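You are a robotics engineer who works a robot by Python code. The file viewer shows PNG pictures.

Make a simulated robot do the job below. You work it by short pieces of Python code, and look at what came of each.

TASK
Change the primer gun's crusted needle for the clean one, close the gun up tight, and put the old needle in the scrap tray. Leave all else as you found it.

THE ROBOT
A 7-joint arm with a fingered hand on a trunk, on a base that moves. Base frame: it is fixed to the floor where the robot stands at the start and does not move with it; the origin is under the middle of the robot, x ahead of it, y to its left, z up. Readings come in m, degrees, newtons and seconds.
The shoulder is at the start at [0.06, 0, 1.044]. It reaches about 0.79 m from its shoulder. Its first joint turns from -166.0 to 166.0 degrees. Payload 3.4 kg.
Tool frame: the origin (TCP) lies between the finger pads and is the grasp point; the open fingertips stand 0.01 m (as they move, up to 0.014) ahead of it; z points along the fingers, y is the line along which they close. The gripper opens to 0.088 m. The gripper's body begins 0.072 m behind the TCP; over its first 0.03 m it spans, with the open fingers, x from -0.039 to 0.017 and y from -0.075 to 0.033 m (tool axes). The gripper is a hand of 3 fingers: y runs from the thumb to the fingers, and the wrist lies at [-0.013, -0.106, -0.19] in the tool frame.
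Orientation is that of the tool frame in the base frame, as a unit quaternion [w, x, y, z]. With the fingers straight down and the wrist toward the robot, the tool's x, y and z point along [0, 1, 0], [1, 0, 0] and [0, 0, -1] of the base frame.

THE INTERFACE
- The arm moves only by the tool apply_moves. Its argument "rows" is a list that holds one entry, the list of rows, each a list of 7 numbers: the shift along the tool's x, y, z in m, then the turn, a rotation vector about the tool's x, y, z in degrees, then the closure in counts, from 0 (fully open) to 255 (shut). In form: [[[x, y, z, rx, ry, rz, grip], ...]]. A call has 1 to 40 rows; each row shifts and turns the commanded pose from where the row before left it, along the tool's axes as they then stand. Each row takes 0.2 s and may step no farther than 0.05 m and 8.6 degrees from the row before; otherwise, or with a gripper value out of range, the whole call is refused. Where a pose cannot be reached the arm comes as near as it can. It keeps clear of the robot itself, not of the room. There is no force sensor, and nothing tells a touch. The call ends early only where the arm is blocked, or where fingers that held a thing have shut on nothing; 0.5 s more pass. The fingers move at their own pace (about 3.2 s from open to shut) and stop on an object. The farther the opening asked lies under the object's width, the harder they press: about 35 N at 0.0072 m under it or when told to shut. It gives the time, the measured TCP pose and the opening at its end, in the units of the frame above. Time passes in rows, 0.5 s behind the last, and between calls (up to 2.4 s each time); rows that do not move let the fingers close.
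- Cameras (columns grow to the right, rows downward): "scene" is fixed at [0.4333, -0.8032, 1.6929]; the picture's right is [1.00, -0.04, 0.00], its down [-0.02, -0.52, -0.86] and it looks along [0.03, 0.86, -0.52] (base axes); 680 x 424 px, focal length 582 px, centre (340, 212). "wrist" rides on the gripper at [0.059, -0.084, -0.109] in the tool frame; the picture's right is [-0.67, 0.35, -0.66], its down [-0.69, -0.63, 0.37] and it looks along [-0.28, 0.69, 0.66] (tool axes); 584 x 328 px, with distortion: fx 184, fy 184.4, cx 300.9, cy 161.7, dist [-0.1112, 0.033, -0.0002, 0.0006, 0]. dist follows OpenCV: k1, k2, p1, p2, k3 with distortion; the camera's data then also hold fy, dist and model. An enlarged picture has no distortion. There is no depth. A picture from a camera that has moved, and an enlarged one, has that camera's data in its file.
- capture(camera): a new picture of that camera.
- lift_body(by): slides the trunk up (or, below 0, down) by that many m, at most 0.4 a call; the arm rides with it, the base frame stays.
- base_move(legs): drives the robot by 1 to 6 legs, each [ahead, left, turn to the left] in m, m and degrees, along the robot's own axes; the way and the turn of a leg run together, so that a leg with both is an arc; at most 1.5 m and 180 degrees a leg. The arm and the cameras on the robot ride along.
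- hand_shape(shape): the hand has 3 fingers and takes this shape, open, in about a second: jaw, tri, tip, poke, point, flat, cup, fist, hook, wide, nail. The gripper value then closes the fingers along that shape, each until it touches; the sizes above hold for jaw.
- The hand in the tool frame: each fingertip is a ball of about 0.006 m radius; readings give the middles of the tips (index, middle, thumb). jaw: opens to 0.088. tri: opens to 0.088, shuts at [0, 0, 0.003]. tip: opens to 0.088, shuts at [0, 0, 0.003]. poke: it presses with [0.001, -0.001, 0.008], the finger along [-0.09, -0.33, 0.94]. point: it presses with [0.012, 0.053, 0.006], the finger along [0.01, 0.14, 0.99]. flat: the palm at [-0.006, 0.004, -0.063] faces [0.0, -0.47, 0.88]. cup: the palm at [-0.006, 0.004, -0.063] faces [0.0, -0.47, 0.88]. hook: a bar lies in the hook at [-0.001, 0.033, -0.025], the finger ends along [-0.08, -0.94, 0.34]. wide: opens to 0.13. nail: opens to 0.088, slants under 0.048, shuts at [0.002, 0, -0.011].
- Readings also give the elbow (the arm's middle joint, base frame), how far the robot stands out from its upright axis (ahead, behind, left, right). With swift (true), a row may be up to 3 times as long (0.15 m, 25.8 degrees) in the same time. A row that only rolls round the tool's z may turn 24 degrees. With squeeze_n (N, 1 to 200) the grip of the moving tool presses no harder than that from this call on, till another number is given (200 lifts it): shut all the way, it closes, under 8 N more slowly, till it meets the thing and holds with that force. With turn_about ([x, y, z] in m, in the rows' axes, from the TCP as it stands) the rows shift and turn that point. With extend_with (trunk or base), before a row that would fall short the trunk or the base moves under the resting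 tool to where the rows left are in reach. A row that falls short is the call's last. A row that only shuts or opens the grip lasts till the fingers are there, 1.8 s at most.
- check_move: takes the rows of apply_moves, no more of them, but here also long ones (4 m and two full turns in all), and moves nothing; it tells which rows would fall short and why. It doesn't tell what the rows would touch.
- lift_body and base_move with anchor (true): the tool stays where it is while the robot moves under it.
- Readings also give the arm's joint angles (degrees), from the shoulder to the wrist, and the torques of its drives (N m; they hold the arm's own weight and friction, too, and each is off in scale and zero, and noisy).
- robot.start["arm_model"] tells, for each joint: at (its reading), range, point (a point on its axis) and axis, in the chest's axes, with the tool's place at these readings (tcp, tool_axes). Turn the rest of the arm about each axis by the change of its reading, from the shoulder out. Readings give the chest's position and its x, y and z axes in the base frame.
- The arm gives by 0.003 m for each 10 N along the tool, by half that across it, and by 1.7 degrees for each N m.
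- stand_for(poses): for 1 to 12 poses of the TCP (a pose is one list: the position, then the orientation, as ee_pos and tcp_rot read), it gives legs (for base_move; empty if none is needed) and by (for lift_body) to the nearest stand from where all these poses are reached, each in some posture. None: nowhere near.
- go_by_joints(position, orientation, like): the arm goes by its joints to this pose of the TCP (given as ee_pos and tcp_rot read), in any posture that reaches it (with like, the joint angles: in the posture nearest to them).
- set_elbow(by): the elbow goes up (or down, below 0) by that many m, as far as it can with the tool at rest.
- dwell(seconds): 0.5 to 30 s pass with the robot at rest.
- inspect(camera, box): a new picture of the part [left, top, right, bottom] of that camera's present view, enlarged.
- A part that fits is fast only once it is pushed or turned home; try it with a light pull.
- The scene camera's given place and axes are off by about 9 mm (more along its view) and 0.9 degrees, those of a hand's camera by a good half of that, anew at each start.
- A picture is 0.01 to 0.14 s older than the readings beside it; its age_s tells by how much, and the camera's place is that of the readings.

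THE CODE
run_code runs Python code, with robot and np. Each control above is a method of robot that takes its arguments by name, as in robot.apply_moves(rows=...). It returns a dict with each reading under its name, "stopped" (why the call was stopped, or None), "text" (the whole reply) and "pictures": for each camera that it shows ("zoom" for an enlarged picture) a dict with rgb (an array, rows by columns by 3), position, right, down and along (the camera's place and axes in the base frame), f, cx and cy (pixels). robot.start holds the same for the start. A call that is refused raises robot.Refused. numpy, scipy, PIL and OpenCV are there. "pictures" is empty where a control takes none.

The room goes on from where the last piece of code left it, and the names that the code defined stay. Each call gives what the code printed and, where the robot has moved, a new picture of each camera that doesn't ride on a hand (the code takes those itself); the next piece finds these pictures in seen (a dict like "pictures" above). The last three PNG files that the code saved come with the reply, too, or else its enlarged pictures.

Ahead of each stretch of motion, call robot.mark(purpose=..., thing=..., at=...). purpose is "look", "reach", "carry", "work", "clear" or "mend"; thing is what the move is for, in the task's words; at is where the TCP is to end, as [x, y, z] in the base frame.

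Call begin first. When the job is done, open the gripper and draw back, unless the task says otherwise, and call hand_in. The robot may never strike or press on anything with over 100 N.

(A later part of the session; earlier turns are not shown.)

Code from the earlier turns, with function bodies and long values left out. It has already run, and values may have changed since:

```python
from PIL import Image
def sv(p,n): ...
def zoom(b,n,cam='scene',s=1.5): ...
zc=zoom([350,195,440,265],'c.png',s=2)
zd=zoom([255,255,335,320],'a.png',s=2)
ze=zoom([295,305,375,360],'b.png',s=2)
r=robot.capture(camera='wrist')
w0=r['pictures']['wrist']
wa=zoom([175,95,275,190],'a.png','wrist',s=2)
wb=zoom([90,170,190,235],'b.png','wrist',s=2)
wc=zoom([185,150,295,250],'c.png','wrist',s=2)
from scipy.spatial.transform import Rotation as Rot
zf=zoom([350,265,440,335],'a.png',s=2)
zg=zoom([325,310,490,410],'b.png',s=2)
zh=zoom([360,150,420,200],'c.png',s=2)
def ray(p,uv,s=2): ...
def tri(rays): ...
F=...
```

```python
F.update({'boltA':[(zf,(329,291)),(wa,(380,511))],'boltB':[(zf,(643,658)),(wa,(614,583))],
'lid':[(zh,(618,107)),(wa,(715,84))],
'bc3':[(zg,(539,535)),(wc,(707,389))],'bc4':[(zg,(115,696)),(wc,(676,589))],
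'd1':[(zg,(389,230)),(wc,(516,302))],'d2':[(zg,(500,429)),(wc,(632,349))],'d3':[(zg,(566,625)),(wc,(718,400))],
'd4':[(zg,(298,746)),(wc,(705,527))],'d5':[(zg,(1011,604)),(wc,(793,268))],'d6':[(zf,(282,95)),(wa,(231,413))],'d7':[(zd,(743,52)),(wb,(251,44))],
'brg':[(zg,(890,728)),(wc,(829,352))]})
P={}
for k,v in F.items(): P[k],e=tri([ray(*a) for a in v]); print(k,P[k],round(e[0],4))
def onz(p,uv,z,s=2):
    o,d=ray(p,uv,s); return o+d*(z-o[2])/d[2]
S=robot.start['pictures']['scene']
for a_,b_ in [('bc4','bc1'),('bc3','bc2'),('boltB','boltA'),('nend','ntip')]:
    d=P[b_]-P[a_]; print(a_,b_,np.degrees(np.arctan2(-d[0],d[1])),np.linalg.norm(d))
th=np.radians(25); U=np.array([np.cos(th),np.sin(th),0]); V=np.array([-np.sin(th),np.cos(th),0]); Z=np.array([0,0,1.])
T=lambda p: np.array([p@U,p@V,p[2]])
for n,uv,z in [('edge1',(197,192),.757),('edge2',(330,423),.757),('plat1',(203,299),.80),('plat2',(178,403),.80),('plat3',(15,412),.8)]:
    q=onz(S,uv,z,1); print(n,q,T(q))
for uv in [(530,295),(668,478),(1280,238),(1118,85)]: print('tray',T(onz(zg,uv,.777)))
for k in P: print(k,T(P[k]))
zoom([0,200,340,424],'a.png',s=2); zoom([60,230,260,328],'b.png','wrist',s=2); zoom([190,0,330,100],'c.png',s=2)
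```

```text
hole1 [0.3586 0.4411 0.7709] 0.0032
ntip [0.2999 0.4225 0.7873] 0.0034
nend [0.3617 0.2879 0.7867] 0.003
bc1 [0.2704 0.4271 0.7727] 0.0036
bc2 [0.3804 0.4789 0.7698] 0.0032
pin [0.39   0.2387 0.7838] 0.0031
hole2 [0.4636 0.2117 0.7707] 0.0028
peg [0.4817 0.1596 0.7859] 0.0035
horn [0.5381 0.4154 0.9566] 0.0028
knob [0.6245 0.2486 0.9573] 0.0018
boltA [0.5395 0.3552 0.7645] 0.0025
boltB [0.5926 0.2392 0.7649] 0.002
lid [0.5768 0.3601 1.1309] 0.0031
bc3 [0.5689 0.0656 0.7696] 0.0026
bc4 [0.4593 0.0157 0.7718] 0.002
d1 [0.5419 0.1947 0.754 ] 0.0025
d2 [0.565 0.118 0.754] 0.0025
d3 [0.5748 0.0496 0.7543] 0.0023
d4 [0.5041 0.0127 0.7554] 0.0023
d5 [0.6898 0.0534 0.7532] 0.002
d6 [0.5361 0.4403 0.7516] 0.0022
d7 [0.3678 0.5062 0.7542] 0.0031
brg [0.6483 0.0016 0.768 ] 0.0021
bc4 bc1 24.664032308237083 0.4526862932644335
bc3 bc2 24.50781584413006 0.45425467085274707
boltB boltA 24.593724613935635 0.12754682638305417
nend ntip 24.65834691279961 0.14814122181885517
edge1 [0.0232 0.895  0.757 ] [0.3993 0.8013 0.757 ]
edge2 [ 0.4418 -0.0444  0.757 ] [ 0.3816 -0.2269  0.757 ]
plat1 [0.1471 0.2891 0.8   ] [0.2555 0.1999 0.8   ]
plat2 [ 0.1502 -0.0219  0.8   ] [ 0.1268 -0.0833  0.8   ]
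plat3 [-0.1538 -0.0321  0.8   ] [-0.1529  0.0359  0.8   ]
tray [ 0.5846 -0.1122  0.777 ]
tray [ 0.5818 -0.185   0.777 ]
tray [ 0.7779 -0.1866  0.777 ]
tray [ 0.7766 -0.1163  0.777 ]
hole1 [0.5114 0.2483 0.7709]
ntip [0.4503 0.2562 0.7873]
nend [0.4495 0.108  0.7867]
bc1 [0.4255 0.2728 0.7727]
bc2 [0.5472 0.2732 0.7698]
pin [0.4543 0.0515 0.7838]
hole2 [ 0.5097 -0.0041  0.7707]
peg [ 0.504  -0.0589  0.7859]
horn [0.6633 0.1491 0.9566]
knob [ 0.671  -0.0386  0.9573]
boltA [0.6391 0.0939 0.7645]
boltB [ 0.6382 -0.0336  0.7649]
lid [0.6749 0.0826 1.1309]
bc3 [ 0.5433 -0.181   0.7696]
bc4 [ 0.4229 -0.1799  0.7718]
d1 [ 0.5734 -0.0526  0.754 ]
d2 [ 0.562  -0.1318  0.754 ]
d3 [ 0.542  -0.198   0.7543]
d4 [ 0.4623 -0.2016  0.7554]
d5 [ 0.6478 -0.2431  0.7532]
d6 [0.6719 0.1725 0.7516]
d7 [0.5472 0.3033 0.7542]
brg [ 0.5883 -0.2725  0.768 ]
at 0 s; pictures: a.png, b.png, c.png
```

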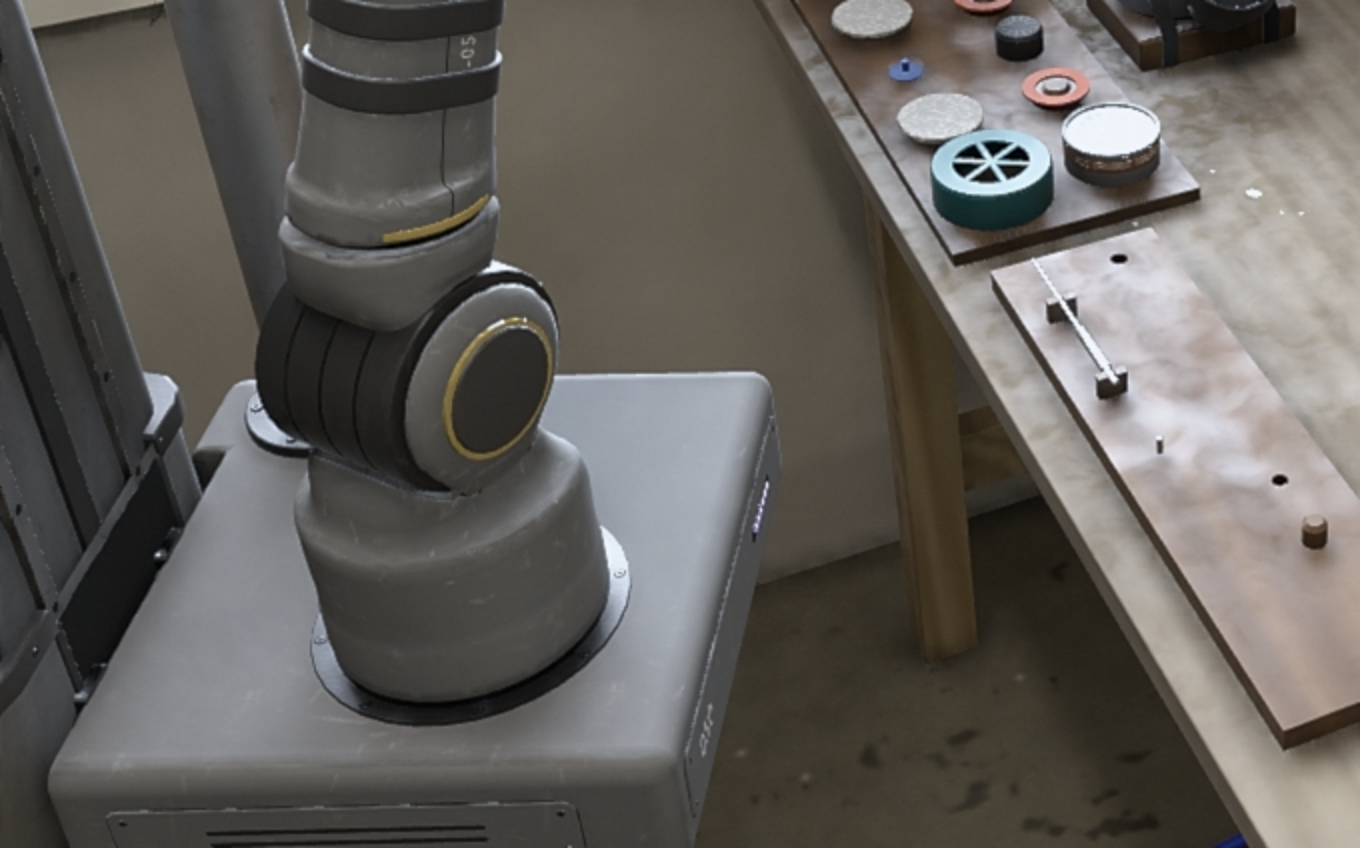

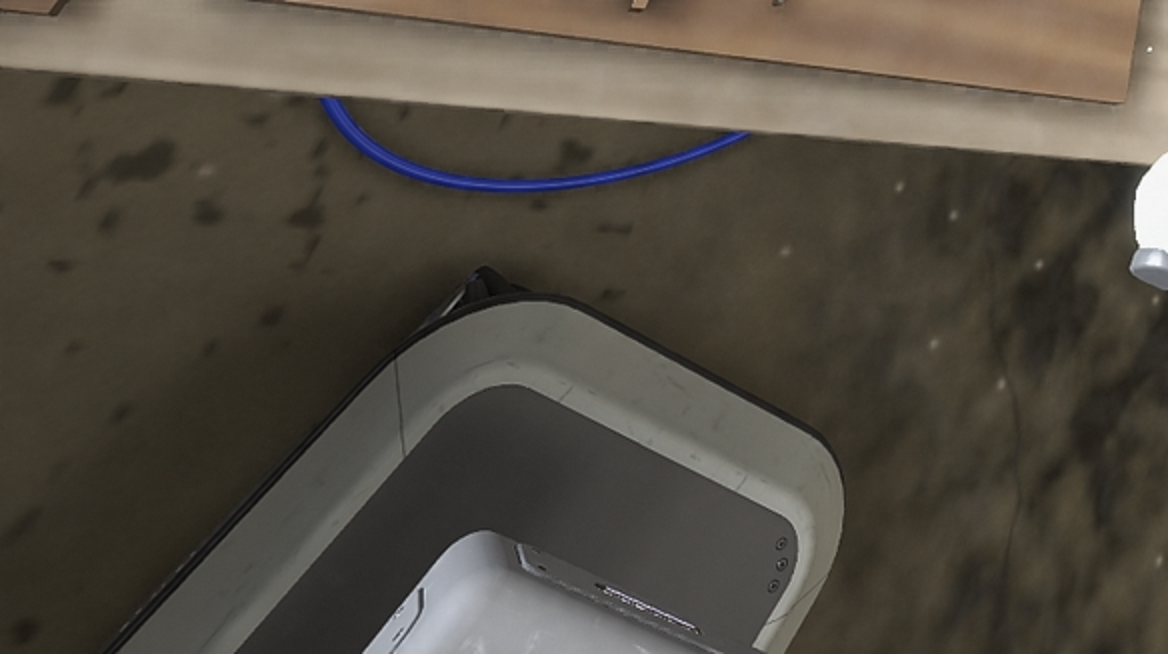

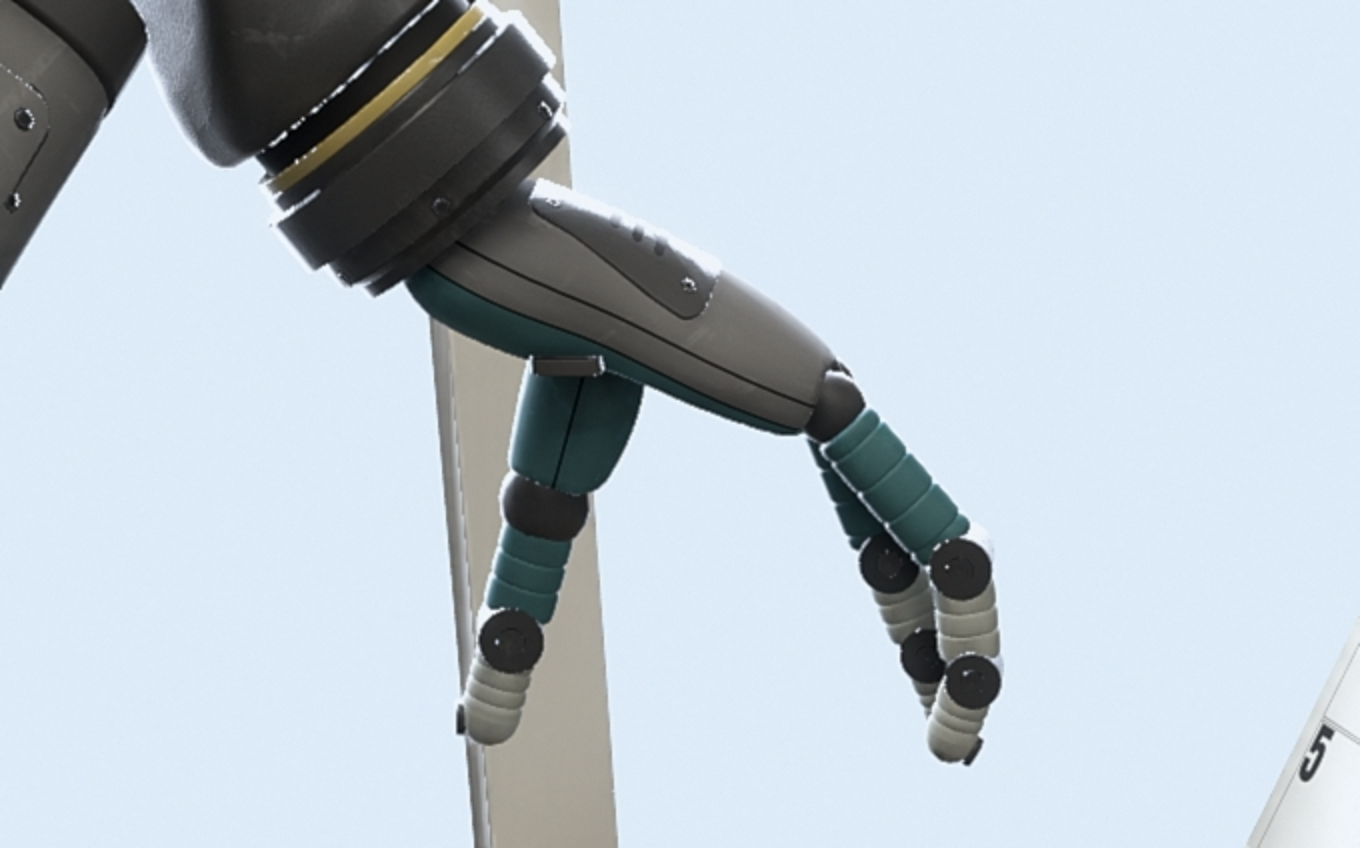

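```python
from scipy.optimize import least_squares
am=robot.start['arm_model']; q0=np.array(am['at']); rng=np.array(am['range']); pts=np.array(am['point']); axs=np.array(am['axis']); axs/=np.linalg.norm(axs,axis=1)[:,None]
def rod(a,t):
    K=np.array([[0,-a[2],a[1]],[a[2],0,-a[0]],[-a[1],a[0],0]]); return np.eye(3)+np.sin(t)*K+(1-np.cos(t))*K@K
def fk(q):
    R=np.eye(3);t=np.zeros(3);J=[]
    for i in range(7):
        J.append(R@pts[i]+t)
        Ri=rod(axs[i],np.radians(q[i]-q0[i])); t=R@(pts[i]-Ri@pts[i])+t; R=R@Ri
    return R@np.array(am['tcp'])+t,R@np.array(am['tool_axes']).T,J
def ik(p,R,qi):
    def f(q):
        a,b,J=fk(q); return np.r_[(a-p)*1000,Rot.from_matrix(b@R.T).as_rotvec()*200,(q-qi)*0.003]
    s=least_squares(f,np.clip(qi,rng[:,0]+3.1,rng[:,1]-3.1),bounds=(rng[:,0]+3,rng[:,1]-3),max_nfev=60)
    return s.x,np.linalg.norm(s.fun[:6])
def Rzy(z,y):
    z=np.array(z,float);z/=np.linalg.norm(z);y=np.array(y,float);y-=z*(y@z);y/=np.linalg.norm(y);return np.c_[np.cross(y,z),y,z]
print(onz(r['pictures']['wrist'],(0,0),0))
import time
for bu,bv,bz in [(0.12,-0.2,1.044),(0.12,-0.3,1.044),(0.15,-0.3,1.044)]:
    B=np.array([bu,bv,bz]); print('base',B)
    qq=np.array([0,60,0,60,0,30,0.])
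    for ph in [0,30,60,90,120,150,180,None,-30,-60]:
        if ph is None: qq=qs; continue
        y=[np.cos(np.radians(ph)),0,-np.sin(np.radians(ph))]
        if ph==0:
            sols=[ik(np.array([.671,-.03,.957])-B,Rzy([0,1,0],y),np.array([0,60,0,60,s5,s6,s7])) for s5,s6,s7 in [(90,50,-90),(-90,-50,90)]]
            print(sols); qq=sols[0][0]; qs=qq
        qq,e=ik(np.array([.671,-.03,.957])-B,Rzy([0,1,0],y),qq); print(ph,qq.round(0),round(e,1),(fk(qq)[2][3]+B).round(2))
    for n,p in [('peg',[.504,-.059,.81]),('pin',[.454,.05,.79]),('needle',[.45,.135,.787]),('gun',[.671,-.01,.957])]:
        qq,e=ik(np.array(p)-B,Rzy([0,0,-1],[1,0,0]),np.array([-40,40,0,90,0,30,0.])); print(n,qq.round(0),round(e,1))
```

```text
[0.9419 1.7478 0.    ]
base [ 0.12  -0.2    1.044]
[(array([ 16.8915,  46.7597,  15.8978, 106.7387, 114.3358,  66.9533,
       -70.6997]), np.float64(0.0026856493422831775)), (array([ 15.8664,  46.5767,  14.7219, 106.7094, -65.1893, -67.5657,
       109.6244]), np.float64(0.001469381991774197))]
0 [ 17.  47.  16. 107. 114.  67. -71.] 0.0 [ 0.39 -0.25  1.2 ]
30 [ 14.  38.  13. 107. 100.  53. -31.] 0.0 [ 0.36 -0.24  1.23]
60 [ 5. 36.  3. 98. 76. 55. 19.] 0.0 [ 0.36 -0.21  1.23]
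90 [-1. 43. -5. 82. 60. 73. 59.] 0.0 [ 0.38 -0.2   1.21]
120 [ 0. 57. -3. 58. 54. 95. 92.] 0.0 [ 0.42 -0.2   1.16]
150 [ 13.  88.  67.  22.   0. 112. 141.] 1.9 [ 0.44 -0.23  1.04]
180 [ 17.  94.  76.  27.   6. 112. 169.] 21.8 [ 0.44 -0.24  1.02]
-30 [ 17.  59.  17.  97. 113.  84. -98.] 0.0 [ 0.41 -0.26  1.15]
-60 [  16.   71.   19.   79.  105.   97. -117.] 0.0 [ 0.43 -0.26  1.1 ]
peg [ -24.   19.    7.  142. -123.   24.  150.] 0.0
pin [-103.   41.  -49.  132.  -63.    5.  129.] 0.0
needle [-107.   52.  -50.  115.    6.   15.   70.] 0.0
gun [-47.  26. -27.  96.  -8.  27.  31.] 0.0
base [ 0.12  -0.3    1.044]
[(array([  5.2937,  48.5747,  19.7672, 104.5585, 128.1351,  60.2323,
       -78.086 ]), np.float64(0.0008513396124957009)), (array([  5.0976,  48.5419,  19.5259, 104.5356, -51.8067, -60.3478,
       102.0337]), np.float64(0.0012994287390727924))]
0 [  5.  49.  20. 105. 128.  60. -78.] 0.0 [ 0.4  -0.31  1.19]
30 [  7.  40.  22. 105. 113.  41. -38.] 0.0 [ 0.37 -0.31  1.22]
60 [ 1. 38. 15. 96. 76. 41. 24.] 0.0 [ 0.37 -0.3   1.23]
90 [-7. 45.  5. 79. 58. 62. 68.] 0.0 [ 0.39 -0.27  1.21]
120 [ -7.  59.   2.  55.  55.  86. 100.] 0.0 [ 0.42 -0.27  1.15]
150 [ -6.  85.  12.  14.  56. 109. 139.] 4.6 [ 0.44 -0.26  1.03]
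180 [ -4.  90.  25.  14.  58. 112. 166.] 21.7 [ 0.44 -0.27  1.01]
-30 [   3.   60.   18.   94.  126.   79. -103.] 0.0 [ 0.42 -0.31  1.15]
-60 [   1.   72.   16.   76.  118.   94. -121.] 0.0 [ 0.44 -0.3   1.09]
peg [-90.  37. -46. 127. -54.   5. 108.] 0.1
pin [-101.   48.  -43.  111.  -15.   18.   87.] 0.0
needle [-101.   61.  -44.   88.    2.   31.   76.] 0.0
gun [-55.  37. -27.  79.  -9.  37.  42.] 0.0
base [ 0.15  -0.3    1.044]
[(array([  5.6529,  45.1511,  20.2075, 112.3266, 130.891 ,  63.1548,
       -81.9166]), np.float64(0.0003276318203086108)), (array([  5.6678,  45.1754,  20.2095, 112.3058, -49.1345, -63.1582,
        98.0975]), np.float64(0.00032751094078452845))]
0 [  6.  45.  20. 112. 131.  63. -82.] 0.0 [ 0.42 -0.31  1.21]
30 [ 10.  37.  25. 113. 117.  41. -44.] 0.0 [ 0.39 -0.32  1.23]
60 [  5.  34.  19. 105.  80.  39.  18.] 0.0 [ 0.38 -0.3   1.24]
90 [-4. 39.  8. 89. 59. 58. 64.] 0.0 [ 0.4  -0.28  1.23]
120 [-6. 51.  5. 70. 54. 82. 95.] 0.0 [ 0.43 -0.27  1.18]
150 [ -5.  67.   7.  46.  57. 102. 126.] 0.0 [ 0.46 -0.27  1.11]
180 [ -1.  94.  65.  15.  19. 112. 169.] 1.2 [ 0.47 -0.27  1.01]
-30 [   3.   57.   17.  103.  127.   83. -107.] 0.0 [ 0.45 -0.31  1.16]
-60 [   1.   68.   15.   86.  119.   97. -126.] 0.0 [ 0.46 -0.3   1.11]
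peg [-106.   42.  -57.  132.   27.    4.   36.] 0.0
pin [-109.   49.  -46.  114.   -9.   18.   85.] 0.0
needle [-105.   60.  -44.   91.    1.   31.   80.] 0.0
gun [-60.  32. -30.  87. -12.  35.  47.] 0.0
at 0 s; pictures: none, as the robot has not moved
```

```python
wd=zoom([60,230,260,328],'b.png','wrist',s=2)
for uv in [(330,100),(420,172),(510,188),(620,175),(745,135)]: print('hose',T(onz(wd,uv,0.01)))
for uv in [(570,305),(820,435)]:
    for z in (0.1,0.3): print('base',z,onz(wd,uv,z))
we=zoom([180,180,420,328],'a.png','wrist',s=2)
print(T(onz(we,(580,500),0)))
```

```text
hose [0.4252 0.2681 0.01  ]
hose [0.3688 0.1782 0.01  ]
hose [0.3585 0.1034 0.01  ]
hose [0.3752 0.0151 0.01  ]
hose [ 0.4224 -0.0901  0.01  ]
base 0.1 [0.2283 0.1333 0.1   ]
base 0.3 [0.2306 0.1574 0.3   ]
base 0.1 [ 0.2323 -0.1492  0.1   ]
base 0.3 [ 0.234  -0.0832  0.3   ]
[ 0.0962 -1.0829  0.    ]
at 0 s; pictures: b.png, a.png
```

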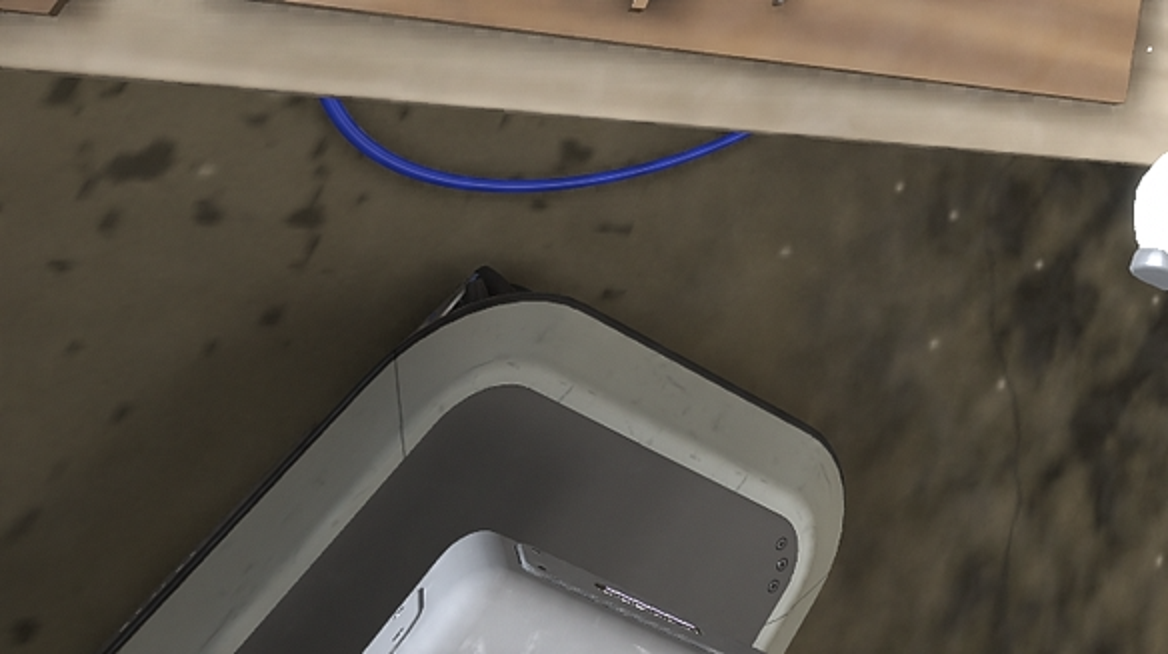

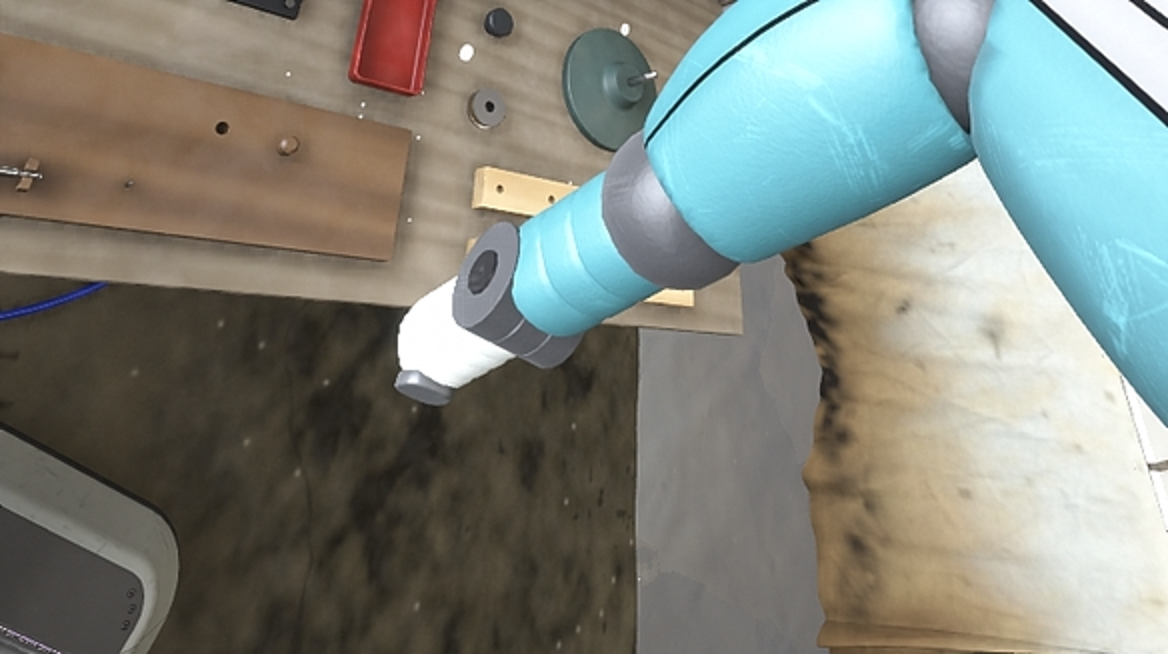

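```python
th=np.radians(24.6); U=np.array([np.cos(th),np.sin(th),0]); V=np.array([-np.sin(th),np.cos(th),0]); M=np.c_[U,V,Z]
W=lambda t: M@np.array(t,float)
robot.mark(purpose='reach',thing="primer gun's rear knob",at=W([0.12+0.328,-0.22+0.234,1.34]).tolist())
st=robot.base_move(legs=[[0.167,-0.19,24.6]]); print(st['text'])
print(T(np.array(st['chest position'])))
r=robot.capture(camera='wrist'); w1=r['pictures']['wrist']; Image.fromarray(w1['rgb']).resize((1168,656),Image.BICUBIC).save('c.png')
print(st['ee_pos'],st['tcp_rot'],repr(w1['position'].tolist()),w1['right'].tolist())
```

```text
t: 2.1
ee_pos: [0.3994, 0.1981, 1.3395]
tcp_rot: [0.001, 0.537, 0.844, 0.0]
opening: 0.0878
shape: jaw
fingertips: [[0.0046, 0.049, 0.0022], [-0.0084, 0.0504, 0.0028], [-0.0004, -0.0504, 0.0007]]
joint angles: [-62.2, 7.0, -11.0, 41.4, -27.9, 104.9, 37.8]
joint torques: [0.17, -5.63, 0.04, -4.15, -0.21, -0.36, 0.04]
elbow: [0.2675, -0.0634, 1.3002]
trunk travel left (down, up): [-0.517, 0.073]
robot x, y, heading: [0.2067, -0.1546, 25.1]
stands out: [0.392, 0.266, 0.312, 0.276]
chest position: [0.2021, -0.1548, 1.0421]
chest axes: [[0.9056, 0.4242, 0.0005], [-0.4242, 0.9056, -0.0008], [-0.0008, 0.0005, 1.0]]
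[ 0.1193 -0.2249  1.0421]
[0.3994, 0.1981, 1.3395] [0.001, 0.537, 0.844, 0.0] [0.2997, 0.2165, 1.4493] [0.5983, -0.4569, 0.6583]
at 2 s; pictures: scene, c.png
```

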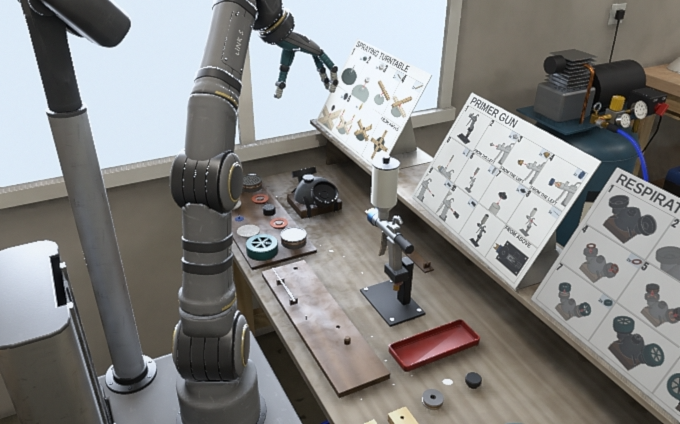

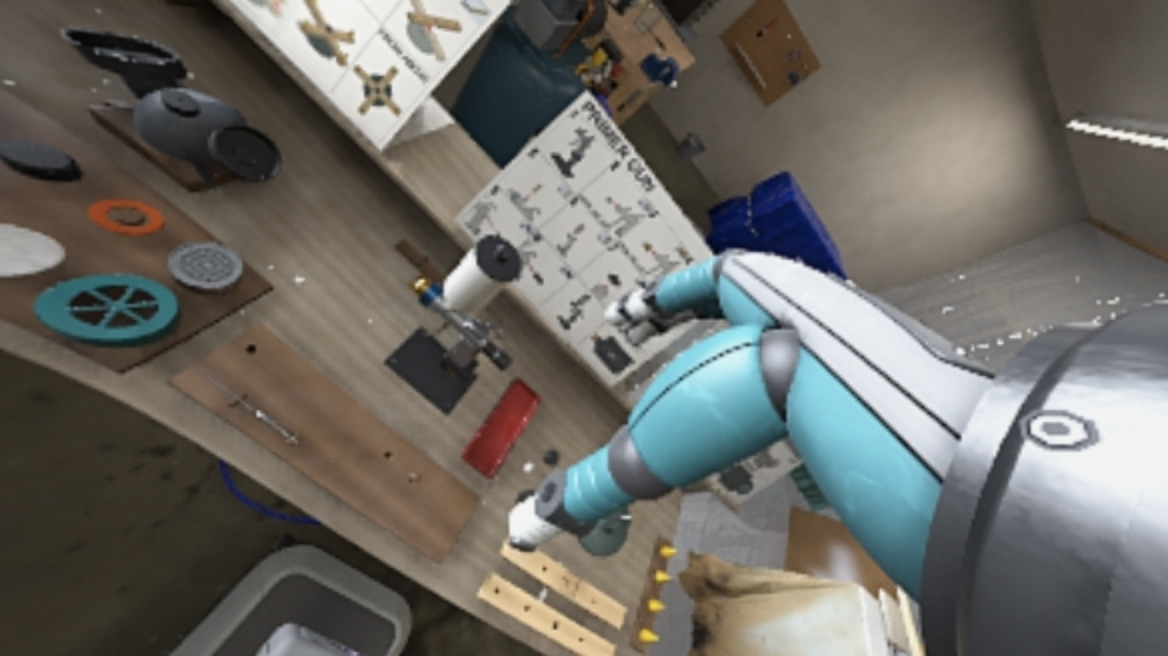

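```python
def Rq(q): return Rot.from_quat([q[1],q[2],q[3],q[0]]).as_matrix()
def Rc(p):
    return Rot.from_matrix(np.c_[p['right'],p['down'],p['along']]).as_matrix()
for s_,p in [(robot.start,w0),(st,w1)]:
    R=Rq(s_['tcp_rot']); print(R.T@(p['position']-s_['ee_pos']),(R.T@Rc(p)).T)
w1a=zoom([185,110,285,210],'a.png','wrist',s=2)
w1b=zoom([80,150,180,235],'b.png','wrist',s=2)
w1c=zoom([160,195,290,285],'c.png','wrist',s=2)
```

```text
[ 0.0616 -0.0841 -0.1107] [[-0.6705  0.3486 -0.6549]
 [-0.6858 -0.6279  0.3679]
 [-0.2829  0.6958  0.6601]]
[ 0.0587 -0.0824 -0.11  ] [[-0.6684  0.3491 -0.6568]
 [-0.6868 -0.6286  0.3649]
 [-0.2855  0.695   0.6599]]
at 2 s; pictures: a.png, b.png, c.png
```

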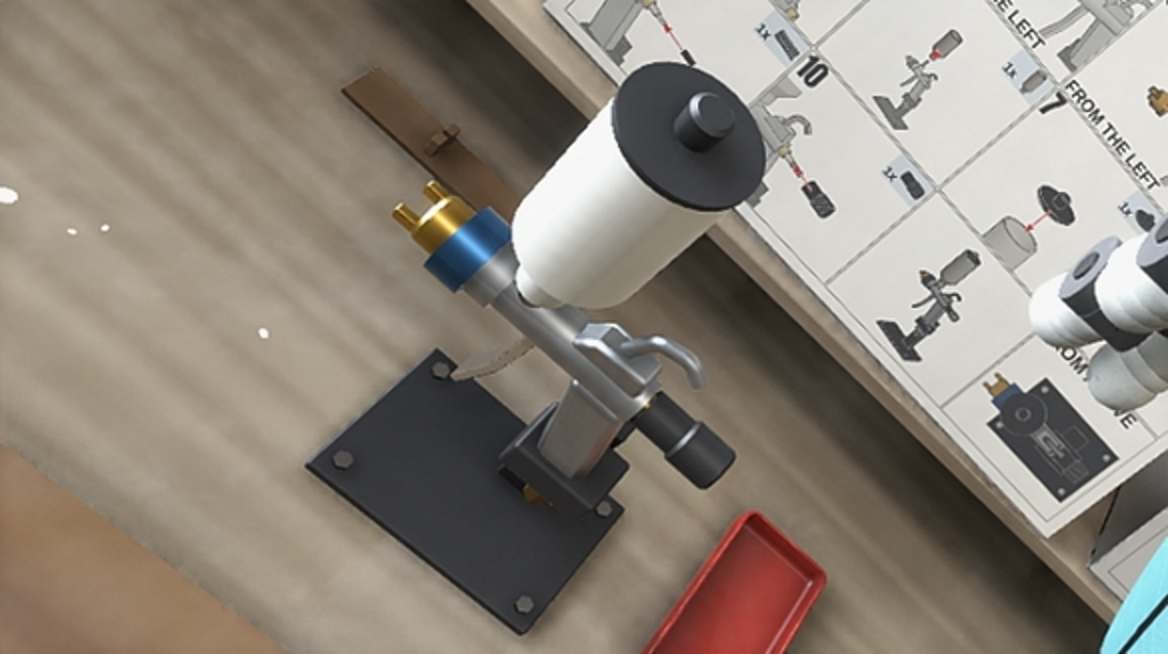

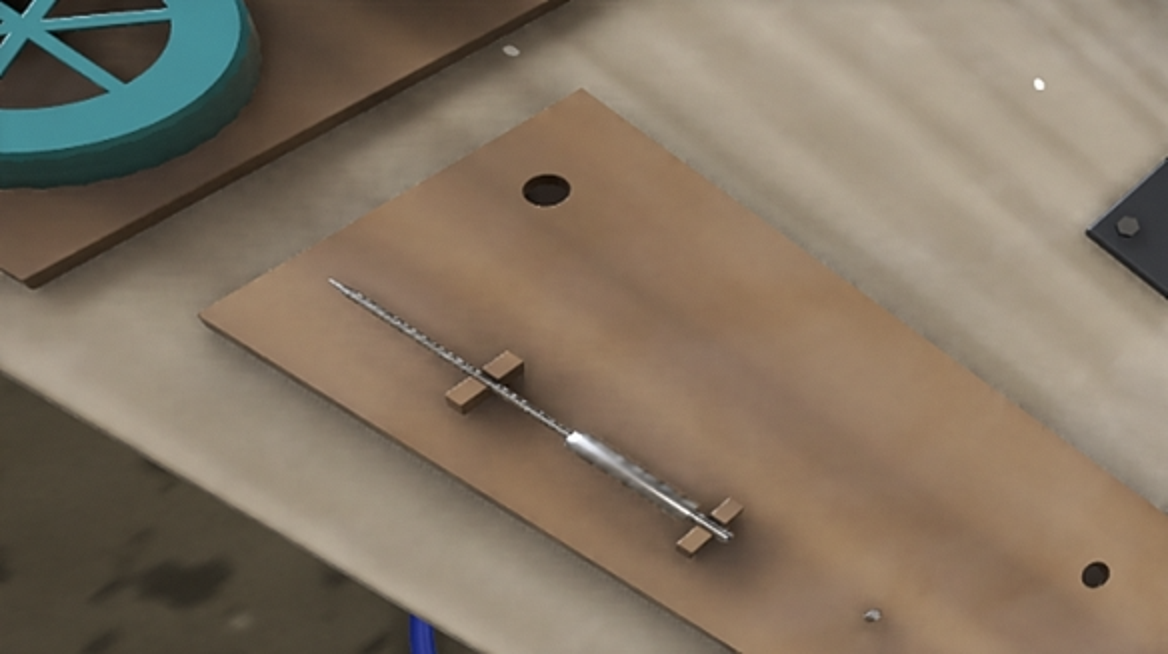

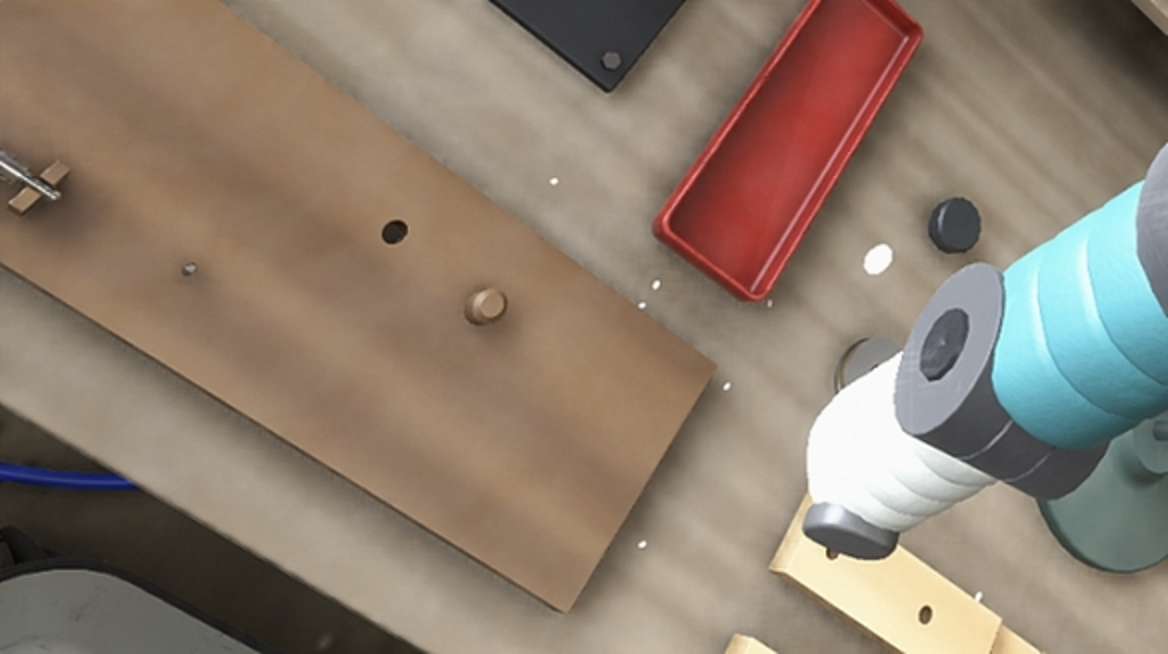

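```python
import cv2
def proj(p,X,s=2):
    d=np.asarray(X)-p['position']; z=d@p['along']
    return np.stack([(p['cx']+p['f']*(d@p['right'])/z+.5)*s-.5,(p['cy']+p['f']*(d@p['down'])/z+.5)*s-.5],-1)
def big(p,s=2): return cv2.resize(p['rgb'],None,fx=s,fy=s,interpolation=cv2.INTER_CUBIC)
def poly(im,uv,c=(255,0,0),closed=True): cv2.polylines(im,[np.round(np.asarray(uv)*16).astype(np.int32)],closed,c,1,cv2.LINE_AA,4)
def circ(c,n,r,k=48):
    n=np.asarray(n,float);n=n/np.linalg.norm(n); a=np.cross(n,[.3,.5,.81]);a/=np.linalg.norm(a);b=np.cross(n,a);t=np.linspace(0,2*np.pi,k,endpoint=False)
    return c+r*(np.outer(np.cos(t),a)+np.outer(np.sin(t),b))
def ball(im,p,c,r=.006,col=(255,0,0)): poly(im,proj(p,circ(c,c-p['position'],r)),col)
tips=[np.array(st['ee_pos'])+Rq(st['tcp_rot'])@np.array(t) for t in st['fingertips']]
t1a=zoom([290,135,340,180],'a.png','wrist',s=2); t1b=zoom([245,235,295,285],'b.png','wrist',s=2); t1s=zoom([260,45,350,110],'c.png',s=2)
for p,n in [(t1a,'a'),(t1b,'b'),(t1s,'c')]:
    im=big(p)
    for t in tips: ball(im,p,t)
    Image.fromarray(im).save(n+'.png'); print(proj(p,np.array(tips)),p['f'])
st1=st
```

```text
[[ 501.7879  323.3142]
 [ 624.4072  443.6898]
 [-144.6534 1836.5306]] 1333.0
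[[1065.2274 -923.9302]
 [1164.2152 -826.7538]
 [ 543.3704  297.6543]] 1076.1
[[927.9693 571.6062]
 [978.0063 602.0139]
 [276.481  685.9714]] 3799.5
at 2 s; pictures: a.png, b.png, c.png
```

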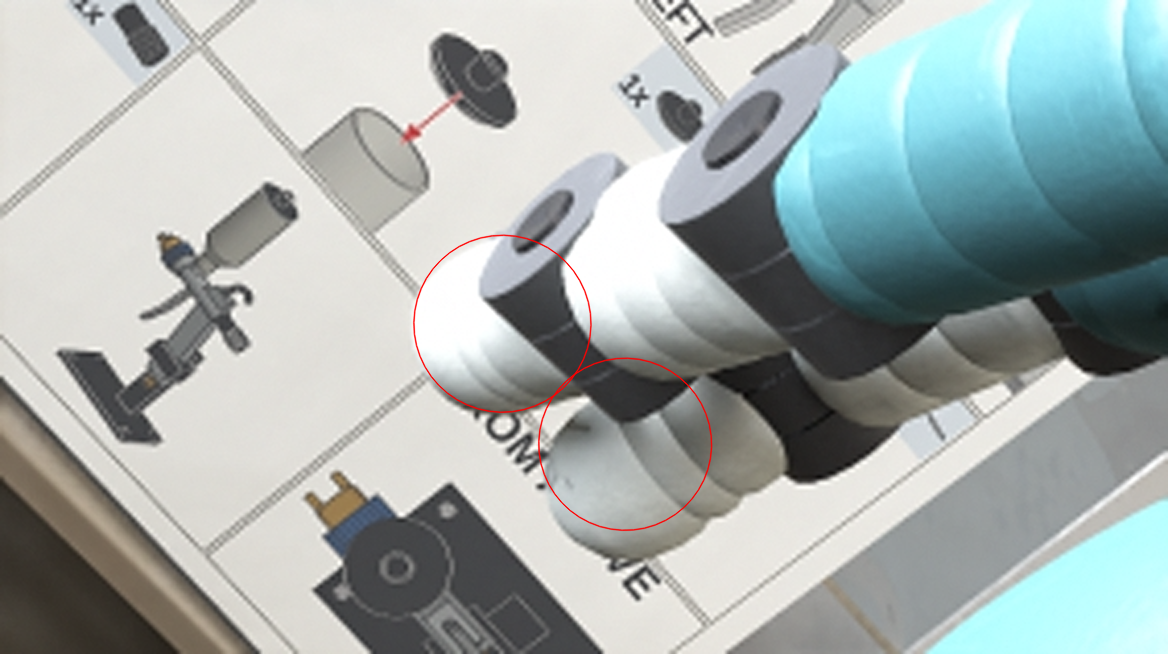

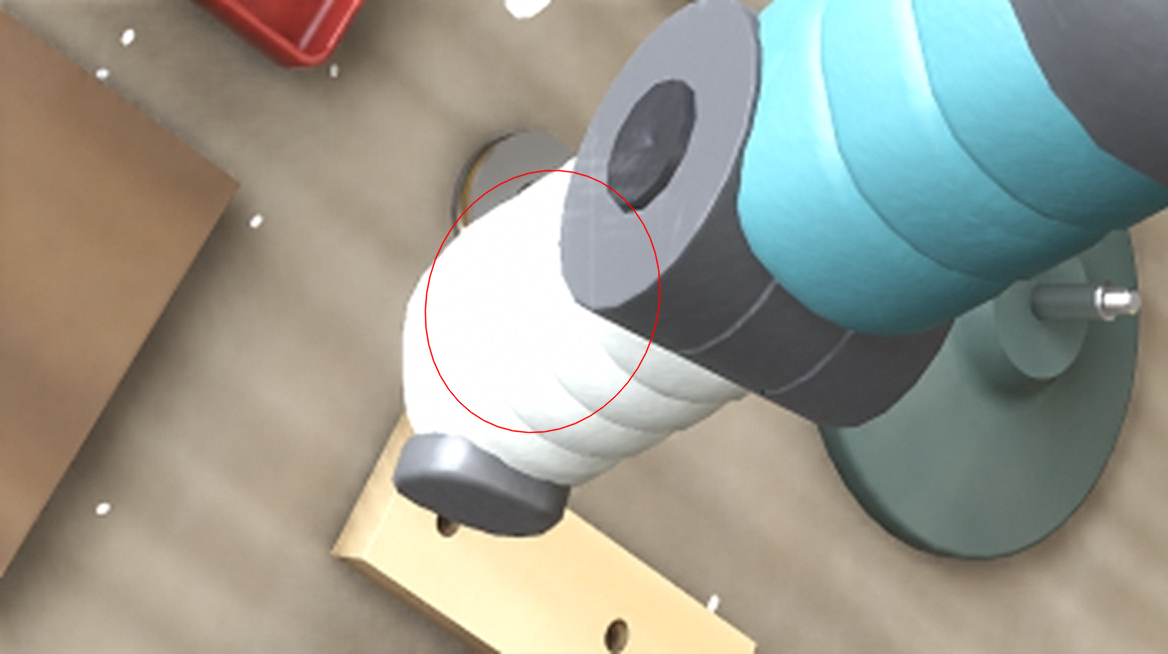

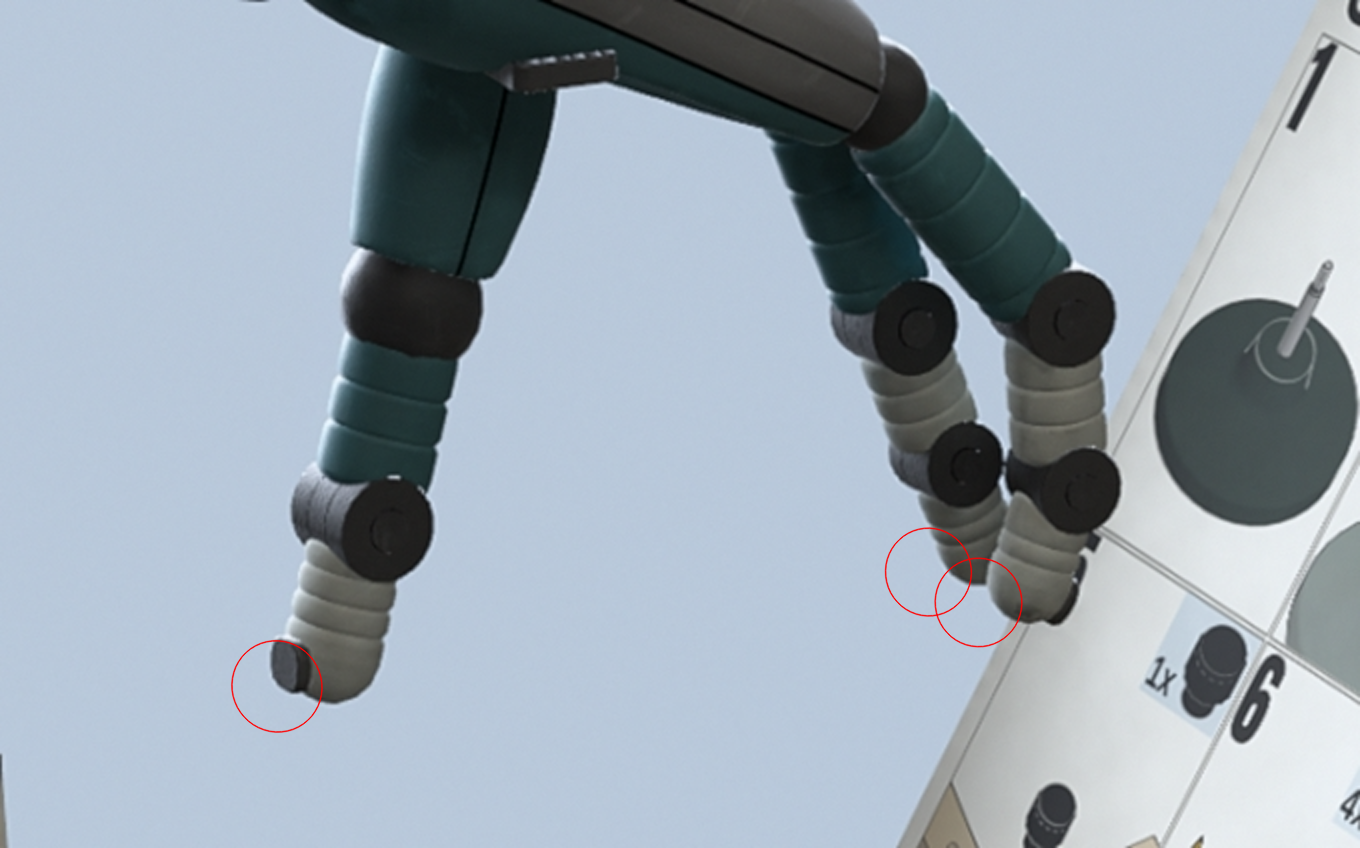

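```python
views={}; obs=[]; tobs=[]
def addview(i,s_,p):
    views[i]=dict(p=M.T@np.array(s_['ee_pos']),R=M.T@Rq(s_['tcp_rot']),cp=M.T@p['position'],cR=M.T@Rc(p),st=s_)
def nxy(p,uv,s=2): return np.array([((uv[0]+.5)/s-.5-p['cx'])/p['f'],((uv[1]+.5)/s-.5-p['cy'])/p['f']])
def ob(i,p,d,sig=1.0):
    for k,uv in d.items(): obs.append((i,k,nxy(p,uv),np.hypot(sig*0.6/p['f'],0.00015)))
def tob(i,cam,p,d,sig=0.0005):
    for k,uv in d.items(): tobs.append((i,cam,np.array(views[i]['st']['fingertips'][k]),nxy(p,uv),sig))
addview(0,robot.start,w0); addview(1,st1,w1)
for k,v in F.items():
    ob('S',v[0][0],{k:v[0][1]},3 if k in('horn',) else 1.5)
    ob(0,v[1][0],{k:v[1][1]},6 if k in('horn','knob') else 1)
ob('S',zf,{'boltC':(973,545)},1.5); ob(0,wa,{'boltD':(427,391)}); ob('S',zd,{'d8':(1250,15),'d9':(1317,17)},1.5)
ob(1,w1a,{'lid':(712,115),'boltA':(343,459),'boltB':(524,605),'boltC':(604,509),'boltD':(440,370),'d6':(263,333),'d8':(72,231),'d9':(105,227)})
ob(1,w1b,{'hole1':(546,190),'ntip':(329,280),'nend':(729,537),'bc1':(198,316),'bc2':(582,87),'pin':(874,614),'hole2':(1095,574),'d7':(511,50)})
ob(1,w1c,{'peg':(490,304),'d1':(554,181),'d2':(656,285),'d3':(727,386),'d4':(642,545),'d5':(878,259),'bc3':(717,367),'bc4':(567,612)})
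tob(1,'S',t1s,{0:(978,540),1:(1030,579),2:(334,655)}); tob(1,'W',t1a,{0:(502,326),1:(632,472)}); tob(1,'W',t1b,{2:(525,345)},.001)
SP=M.T@S['position']; SR=M.T@Rc(S)
HP=np.array([.059,-.084,-.109]); HR=Rot.from_matrix(np.array([[-.6695,.3489,-.6558],[-.6863,-.6283,.3664],[-.284,.6947,.66]]).T).as_matrix()
X={k:M.T@v for k,v in P.items()}
X['boltC']=M.T@onz(zf,(973,545),.765);X['boltD']=M.T@onz(wa,(427,391),.765);X['d8']=M.T@onz(zd,(1250,15),.754);X['d9']=M.T@onz(zd,(1317,17),.754)
rv=lambda v: cv2.Rodrigues(np.asarray(v,float))[0]
lg=lambda R: Rot.from_matrix(R).as_rotvec()
sm=lambda R: np.array([R[2,1]-R[1,2],R[0,2]-R[2,0],R[1,0]-R[0,1]])/2
levels=[['d%d'%i for i in range(1,10)],['hole1','hole2','bc1','bc2','bc3','bc4'],['boltA','boltB','boltC','boltD']]
CAL={}
def BA(verbose=True):
    ks=list(X); vs=list(views); ki={k:i for i,k in enumerate(ks)}; vi={k:i for i,k in enumerate(vs)}; vi['S']=len(vs)
    oi=np.array([vi[o[0]] for o in obs]); ok=np.array([ki[o[1]] for o in obs]); oxy=np.array([o[2] for o in obs]); osg=np.array([o[3] for o in obs])
    def un(x):
        c=dict(sp=SP+x[:3],sR=rv(x[3:6])@SR,hp=HP+x[6:9],hR=rv(x[9:12])@HR,np=HP+x[12:15],nR=rv(x[15:18])@HR)
        c['v']={k:(views[k]['p']+x[18+6*i:21+6*i],rv(x[21+6*i:24+6*i])@views[k]['R']) for i,k in enumerate(vs)}
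        c['X']=x[18+6*len(vs):].reshape(-1,3); return c
    def f(x):
        c=un(x); res=[]
        cp=np.array([c['v'][k][0]+c['v'][k][1]@c['hp'] for k in vs]+[c['sp']]); cR=np.array([c['v'][k][1]@c['hR'] for k in vs]+[c['sR']])
        d=np.einsum('nij,ni->nj',cR[oi],c['X'][ok]-cp[oi]); res.append(((d[:,:2]/d[:,2:]-oxy)/osg[:,None]).ravel())
        for i,cam,t,xy,sg in tobs:
            j=vi['S'] if cam=='S' else vi[i]; d=cR[j].T@(c['v'][i][0]+c['v'][i][1]@t-cp[j]); res.append((d[:2]-xy*d[2])/sg)
        res+=[x[:3]/.007,x[3:6]/.01,x[6:9]/.003,x[9:12]/.006,x[12:15]/.0003,x[15:18]/.002]
        for i,k in enumerate(vs):
            p,R=c['v'][k]; res+=[x[18+6*i:21+6*i]/.0008,x[21+6*i:24+6*i]/.002,(p+R@c['np']-views[k]['cp'])/.0008,sm(R@c['nR']@views[k]['cR'].T)/.002]
        for L in levels:
            z=c['X'][[ki[k] for k in L],2]; res.append((z-z.mean())/.0002)
        return np.concatenate(res)
    x0=np.r_[np.zeros(18+6*len(vs)),np.array([X[k] for k in ks]).ravel()]
    s=least_squares(f,x0,loss='soft_l1',f_scale=2.0,x_scale=0.001,max_nfev=30); c=un(s.x); CAL.update(c)
    sd=np.sqrt(np.diag(np.linalg.pinv(s.jac.T@s.jac))); CAL['sd']=dict(zip(ks,sd[18+6*len(vs):].reshape(-1,3)))
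    for k in ks: X[k]=c['X'][ki[k]]
    if verbose:
        print('cost',s.cost,len(s.fun)-len(x0),'scene',s.x[:6],'hand',s.x[6:12],'sd',sd[6:12])
        for n,o in enumerate(obs):
            e=s.fun[2*n:2*n+2]
            if np.abs(e).max()>3: print(' bad',o[0],o[1],e)
        print('tips',s.fun[2*len(obs):2*len(obs)+2*len(tobs)].round(1))
BA()
for k in X: print(k,X[k],CAL['sd'][k])
```

```text
cost 25.435628152365908 110 scene [-0.0069 -0.0031 -0.0054 -0.0003 -0.0085  0.0042] hand [-0.0001  0.0043  0.0007 -0.0016 -0.0047 -0.0001] sd [0.0009 0.0009 0.0008 0.0026 0.0029 0.0039]
tips [ 0.9  1.3  0.3 -1.1 -0.4 -1.1 -0.2  2.1 -1.  -1.1  0.2  0.4]
hole1 [0.5069 0.2446 0.7734] [0.0019 0.002  0.003 ]
ntip [0.4463 0.2526 0.7886] [0.0018 0.002  0.003 ]
nend [0.4469 0.1051 0.7881] [0.0016 0.0015 0.0029]
bc1 [0.4215 0.2689 0.7734] [0.0018 0.0021 0.003 ]
bc2 [0.542  0.2694 0.7734] [0.002  0.0021 0.003 ]
pin [0.452  0.0487 0.7854] [0.0016 0.0014 0.0029]
hole2 [ 0.5075 -0.0063  0.7734] [0.0018 0.0014 0.003 ]
peg [ 0.5028 -0.061   0.7887] [0.0017 0.0014 0.0029]
horn [0.6569 0.148  0.9608] [0.0023 0.0028 0.0028]
knob [ 0.6665 -0.0376  0.9602] [0.0026 0.003  0.0031]
boltA [0.6348 0.0922 0.7692] [0.002  0.0017 0.0031]
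boltB [ 0.635  -0.0344  0.7692] [0.002  0.0016 0.0031]
lid [0.6681 0.0836 1.1339] [0.0014 0.0012 0.0013]
bc3 [ 0.5422 -0.1823  0.7734] [0.002  0.0016 0.003 ]
bc4 [ 0.4229 -0.1823  0.7734] [0.0019 0.0016 0.003 ]
d1 [ 0.5713 -0.0539  0.7577] [0.002  0.0015 0.0031]
d2 [ 0.5606 -0.133   0.7577] [0.002  0.0016 0.0031]
d3 [ 0.5414 -0.1991  0.7577] [0.0021 0.0017 0.0032]
d4 [ 0.4621 -0.2037  0.7577] [0.002  0.0017 0.0031]
d5 [ 0.6468 -0.2427  0.7577] [0.0024 0.0018 0.0032]
d6 [0.6659 0.1699 0.7576] [0.0023 0.002  0.0032]
d7 [0.5419 0.2991 0.7577] [0.0021 0.0023 0.0032]
brg [ 0.588  -0.2727  0.7719] [0.0024 0.0019 0.0033]
boltC [ 0.7111 -0.0344  0.7692] [0.0023 0.0017 0.0031]
boltD [0.7111 0.0924 0.7692] [0.0024 0.0019 0.0031]
d8 [0.6438 0.2652 0.7577] [0.0023 0.0023 0.0032]
d9 [0.6562 0.2585 0.7577] [0.0024 0.0023 0.0032]
at 2 s; pictures: none, as the robot has not moved
```

```python
from scipy.spatial.transform import Slerp
from scipy.interpolate import PchipInterpolator
CP,CR=[a.copy() for a in CAL['v'][1]]; CG=0; log=[]
def Rphi(ph): return Rzy([0,1,0],[np.cos(np.radians(ph)),0,-np.sin(np.radians(ph))])
RD=Rzy([0,0,-1],[1,0,0])
def path(wps,dp=0.035,dr=7.5,ease=True,start=None):
    s0=start or (CP,CR,CG)
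    ps=[s0[0]];Rs=[s0[1]];gs=[s0[2]]
    for p,R,g in wps:
        ps.append(ps[-1] if p is None else np.array(p,float)); Rs.append(Rs[-1] if R is None else R); gs.append(gs[-1] if g is None else g)
    L=np.r_[0,np.cumsum([max(np.linalg.norm(ps[i+1]-ps[i])/dp,np.degrees(np.linalg.norm(lg(Rs[i].T@Rs[i+1])))/dr,1e-3) for i in range(len(wps))])]
    fp=PchipInterpolator(L,np.array(ps)); fr=Slerp(L,Rot.from_matrix(np.array(Rs)))
    n=max(1,int(np.ceil(L[-1])))
    while True:
        w=np.ones(n)
        if ease and n>=5: w[0]=.5; w[-1]=.35; w[-2]=.75
        s=np.minimum(np.cumsum(w)/w.sum()*L[-1],L[-1])
        out=[(fp(t),fr(t).as_matrix(),float(np.interp(t,L,gs))) for t in s]
        rows=np.array(torows(out,s0))
        if np.linalg.norm(rows[:,:3],axis=1).max()<=min(.049,dp*1.3) and np.linalg.norm(rows[:,3:6],axis=1).max()<=dr*1.1: return out
        n+=1
def torows(poses,s0=None):
    p,R=(s0 or (CP,CR))[:2]; rows=[]
    for q,Q,g in poses:
        rows.append([*map(float,np.round(R.T@(q-p),7)),*map(float,np.round(np.degrees(lg(R.T@Q)),5)),int(round(g))]); p,R=q,Q
    return rows
def run(poses,**kw):
    global CP,CR,CG,st
    rows=torows(poses); st=robot.apply_moves(rows=[rows],**kw)
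    CP,CR,CG=poses[-1][0].copy(),poses[-1][1].copy(),int(round(poses[-1][2])); rep(len(rows)); return st
def rep(n=0):
    p=M.T@np.array(st['ee_pos']); R=M.T@Rq(st['tcp_rot']); log.append((CP.copy(),CR.copy(),p,R,st))
    print('rows',n,'t',st['t'],'stopped',st['stopped'],'pos',p,'err mm',((p-CP)*1000).round(1),'deg',np.degrees(lg(R@CR.T)).round(2),'open',st['opening'])
    print('  tips',st['fingertips'],'\n  q',st['joint angles'],'tq',st['joint torques'],'chest z',st['chest position'][2])
def chk(poses): print(robot.check_move(rows=[torows(poses)])['text'])
print('board corner',M.T@tri([ray(zc,(880,15)),ray(w1a,(544,7))])[0])
pp=path([([.56,-.09,1.13],Slerp([0,1],Rot.from_matrix([CR,Rphi(120)]))(.6).as_matrix(),80),([.667,-.075,.960],Rphi(120),125)])
chk(pp); print(len(pp))
for p,R,g in pp[::3]: print(p,p+R@np.array([-.013,-.106,-.19]))
```

```text
board corner [0.8206 0.1909 0.9399]
every row is in reach
fingertips at the last pose, as now bent (base frame): [[0.619, 0.203, 0.915], [0.607, 0.198, 0.921], [0.661, 0.221, 1.003]]
19
[0.4508 0.0054 1.331 ] [ 0.3527 -0.0084  1.5251]
[ 0.4785 -0.0395  1.2758] [ 0.4306 -0.0651  1.4869]
[ 0.5108 -0.0721  1.2163] [ 0.5102 -0.1244  1.4279]
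[ 0.5467 -0.0887  1.1531] [ 0.5826 -0.1779  1.3487]
[ 0.5863 -0.0897  1.0861] [ 0.6416 -0.2199  1.2518]
[ 0.6321 -0.0848  1.0135] [ 0.6866 -0.2533  1.1406]
[ 0.667 -0.075  0.96 ] [ 0.7087 -0.265   1.0583]
at 2 s; pictures: scene
```

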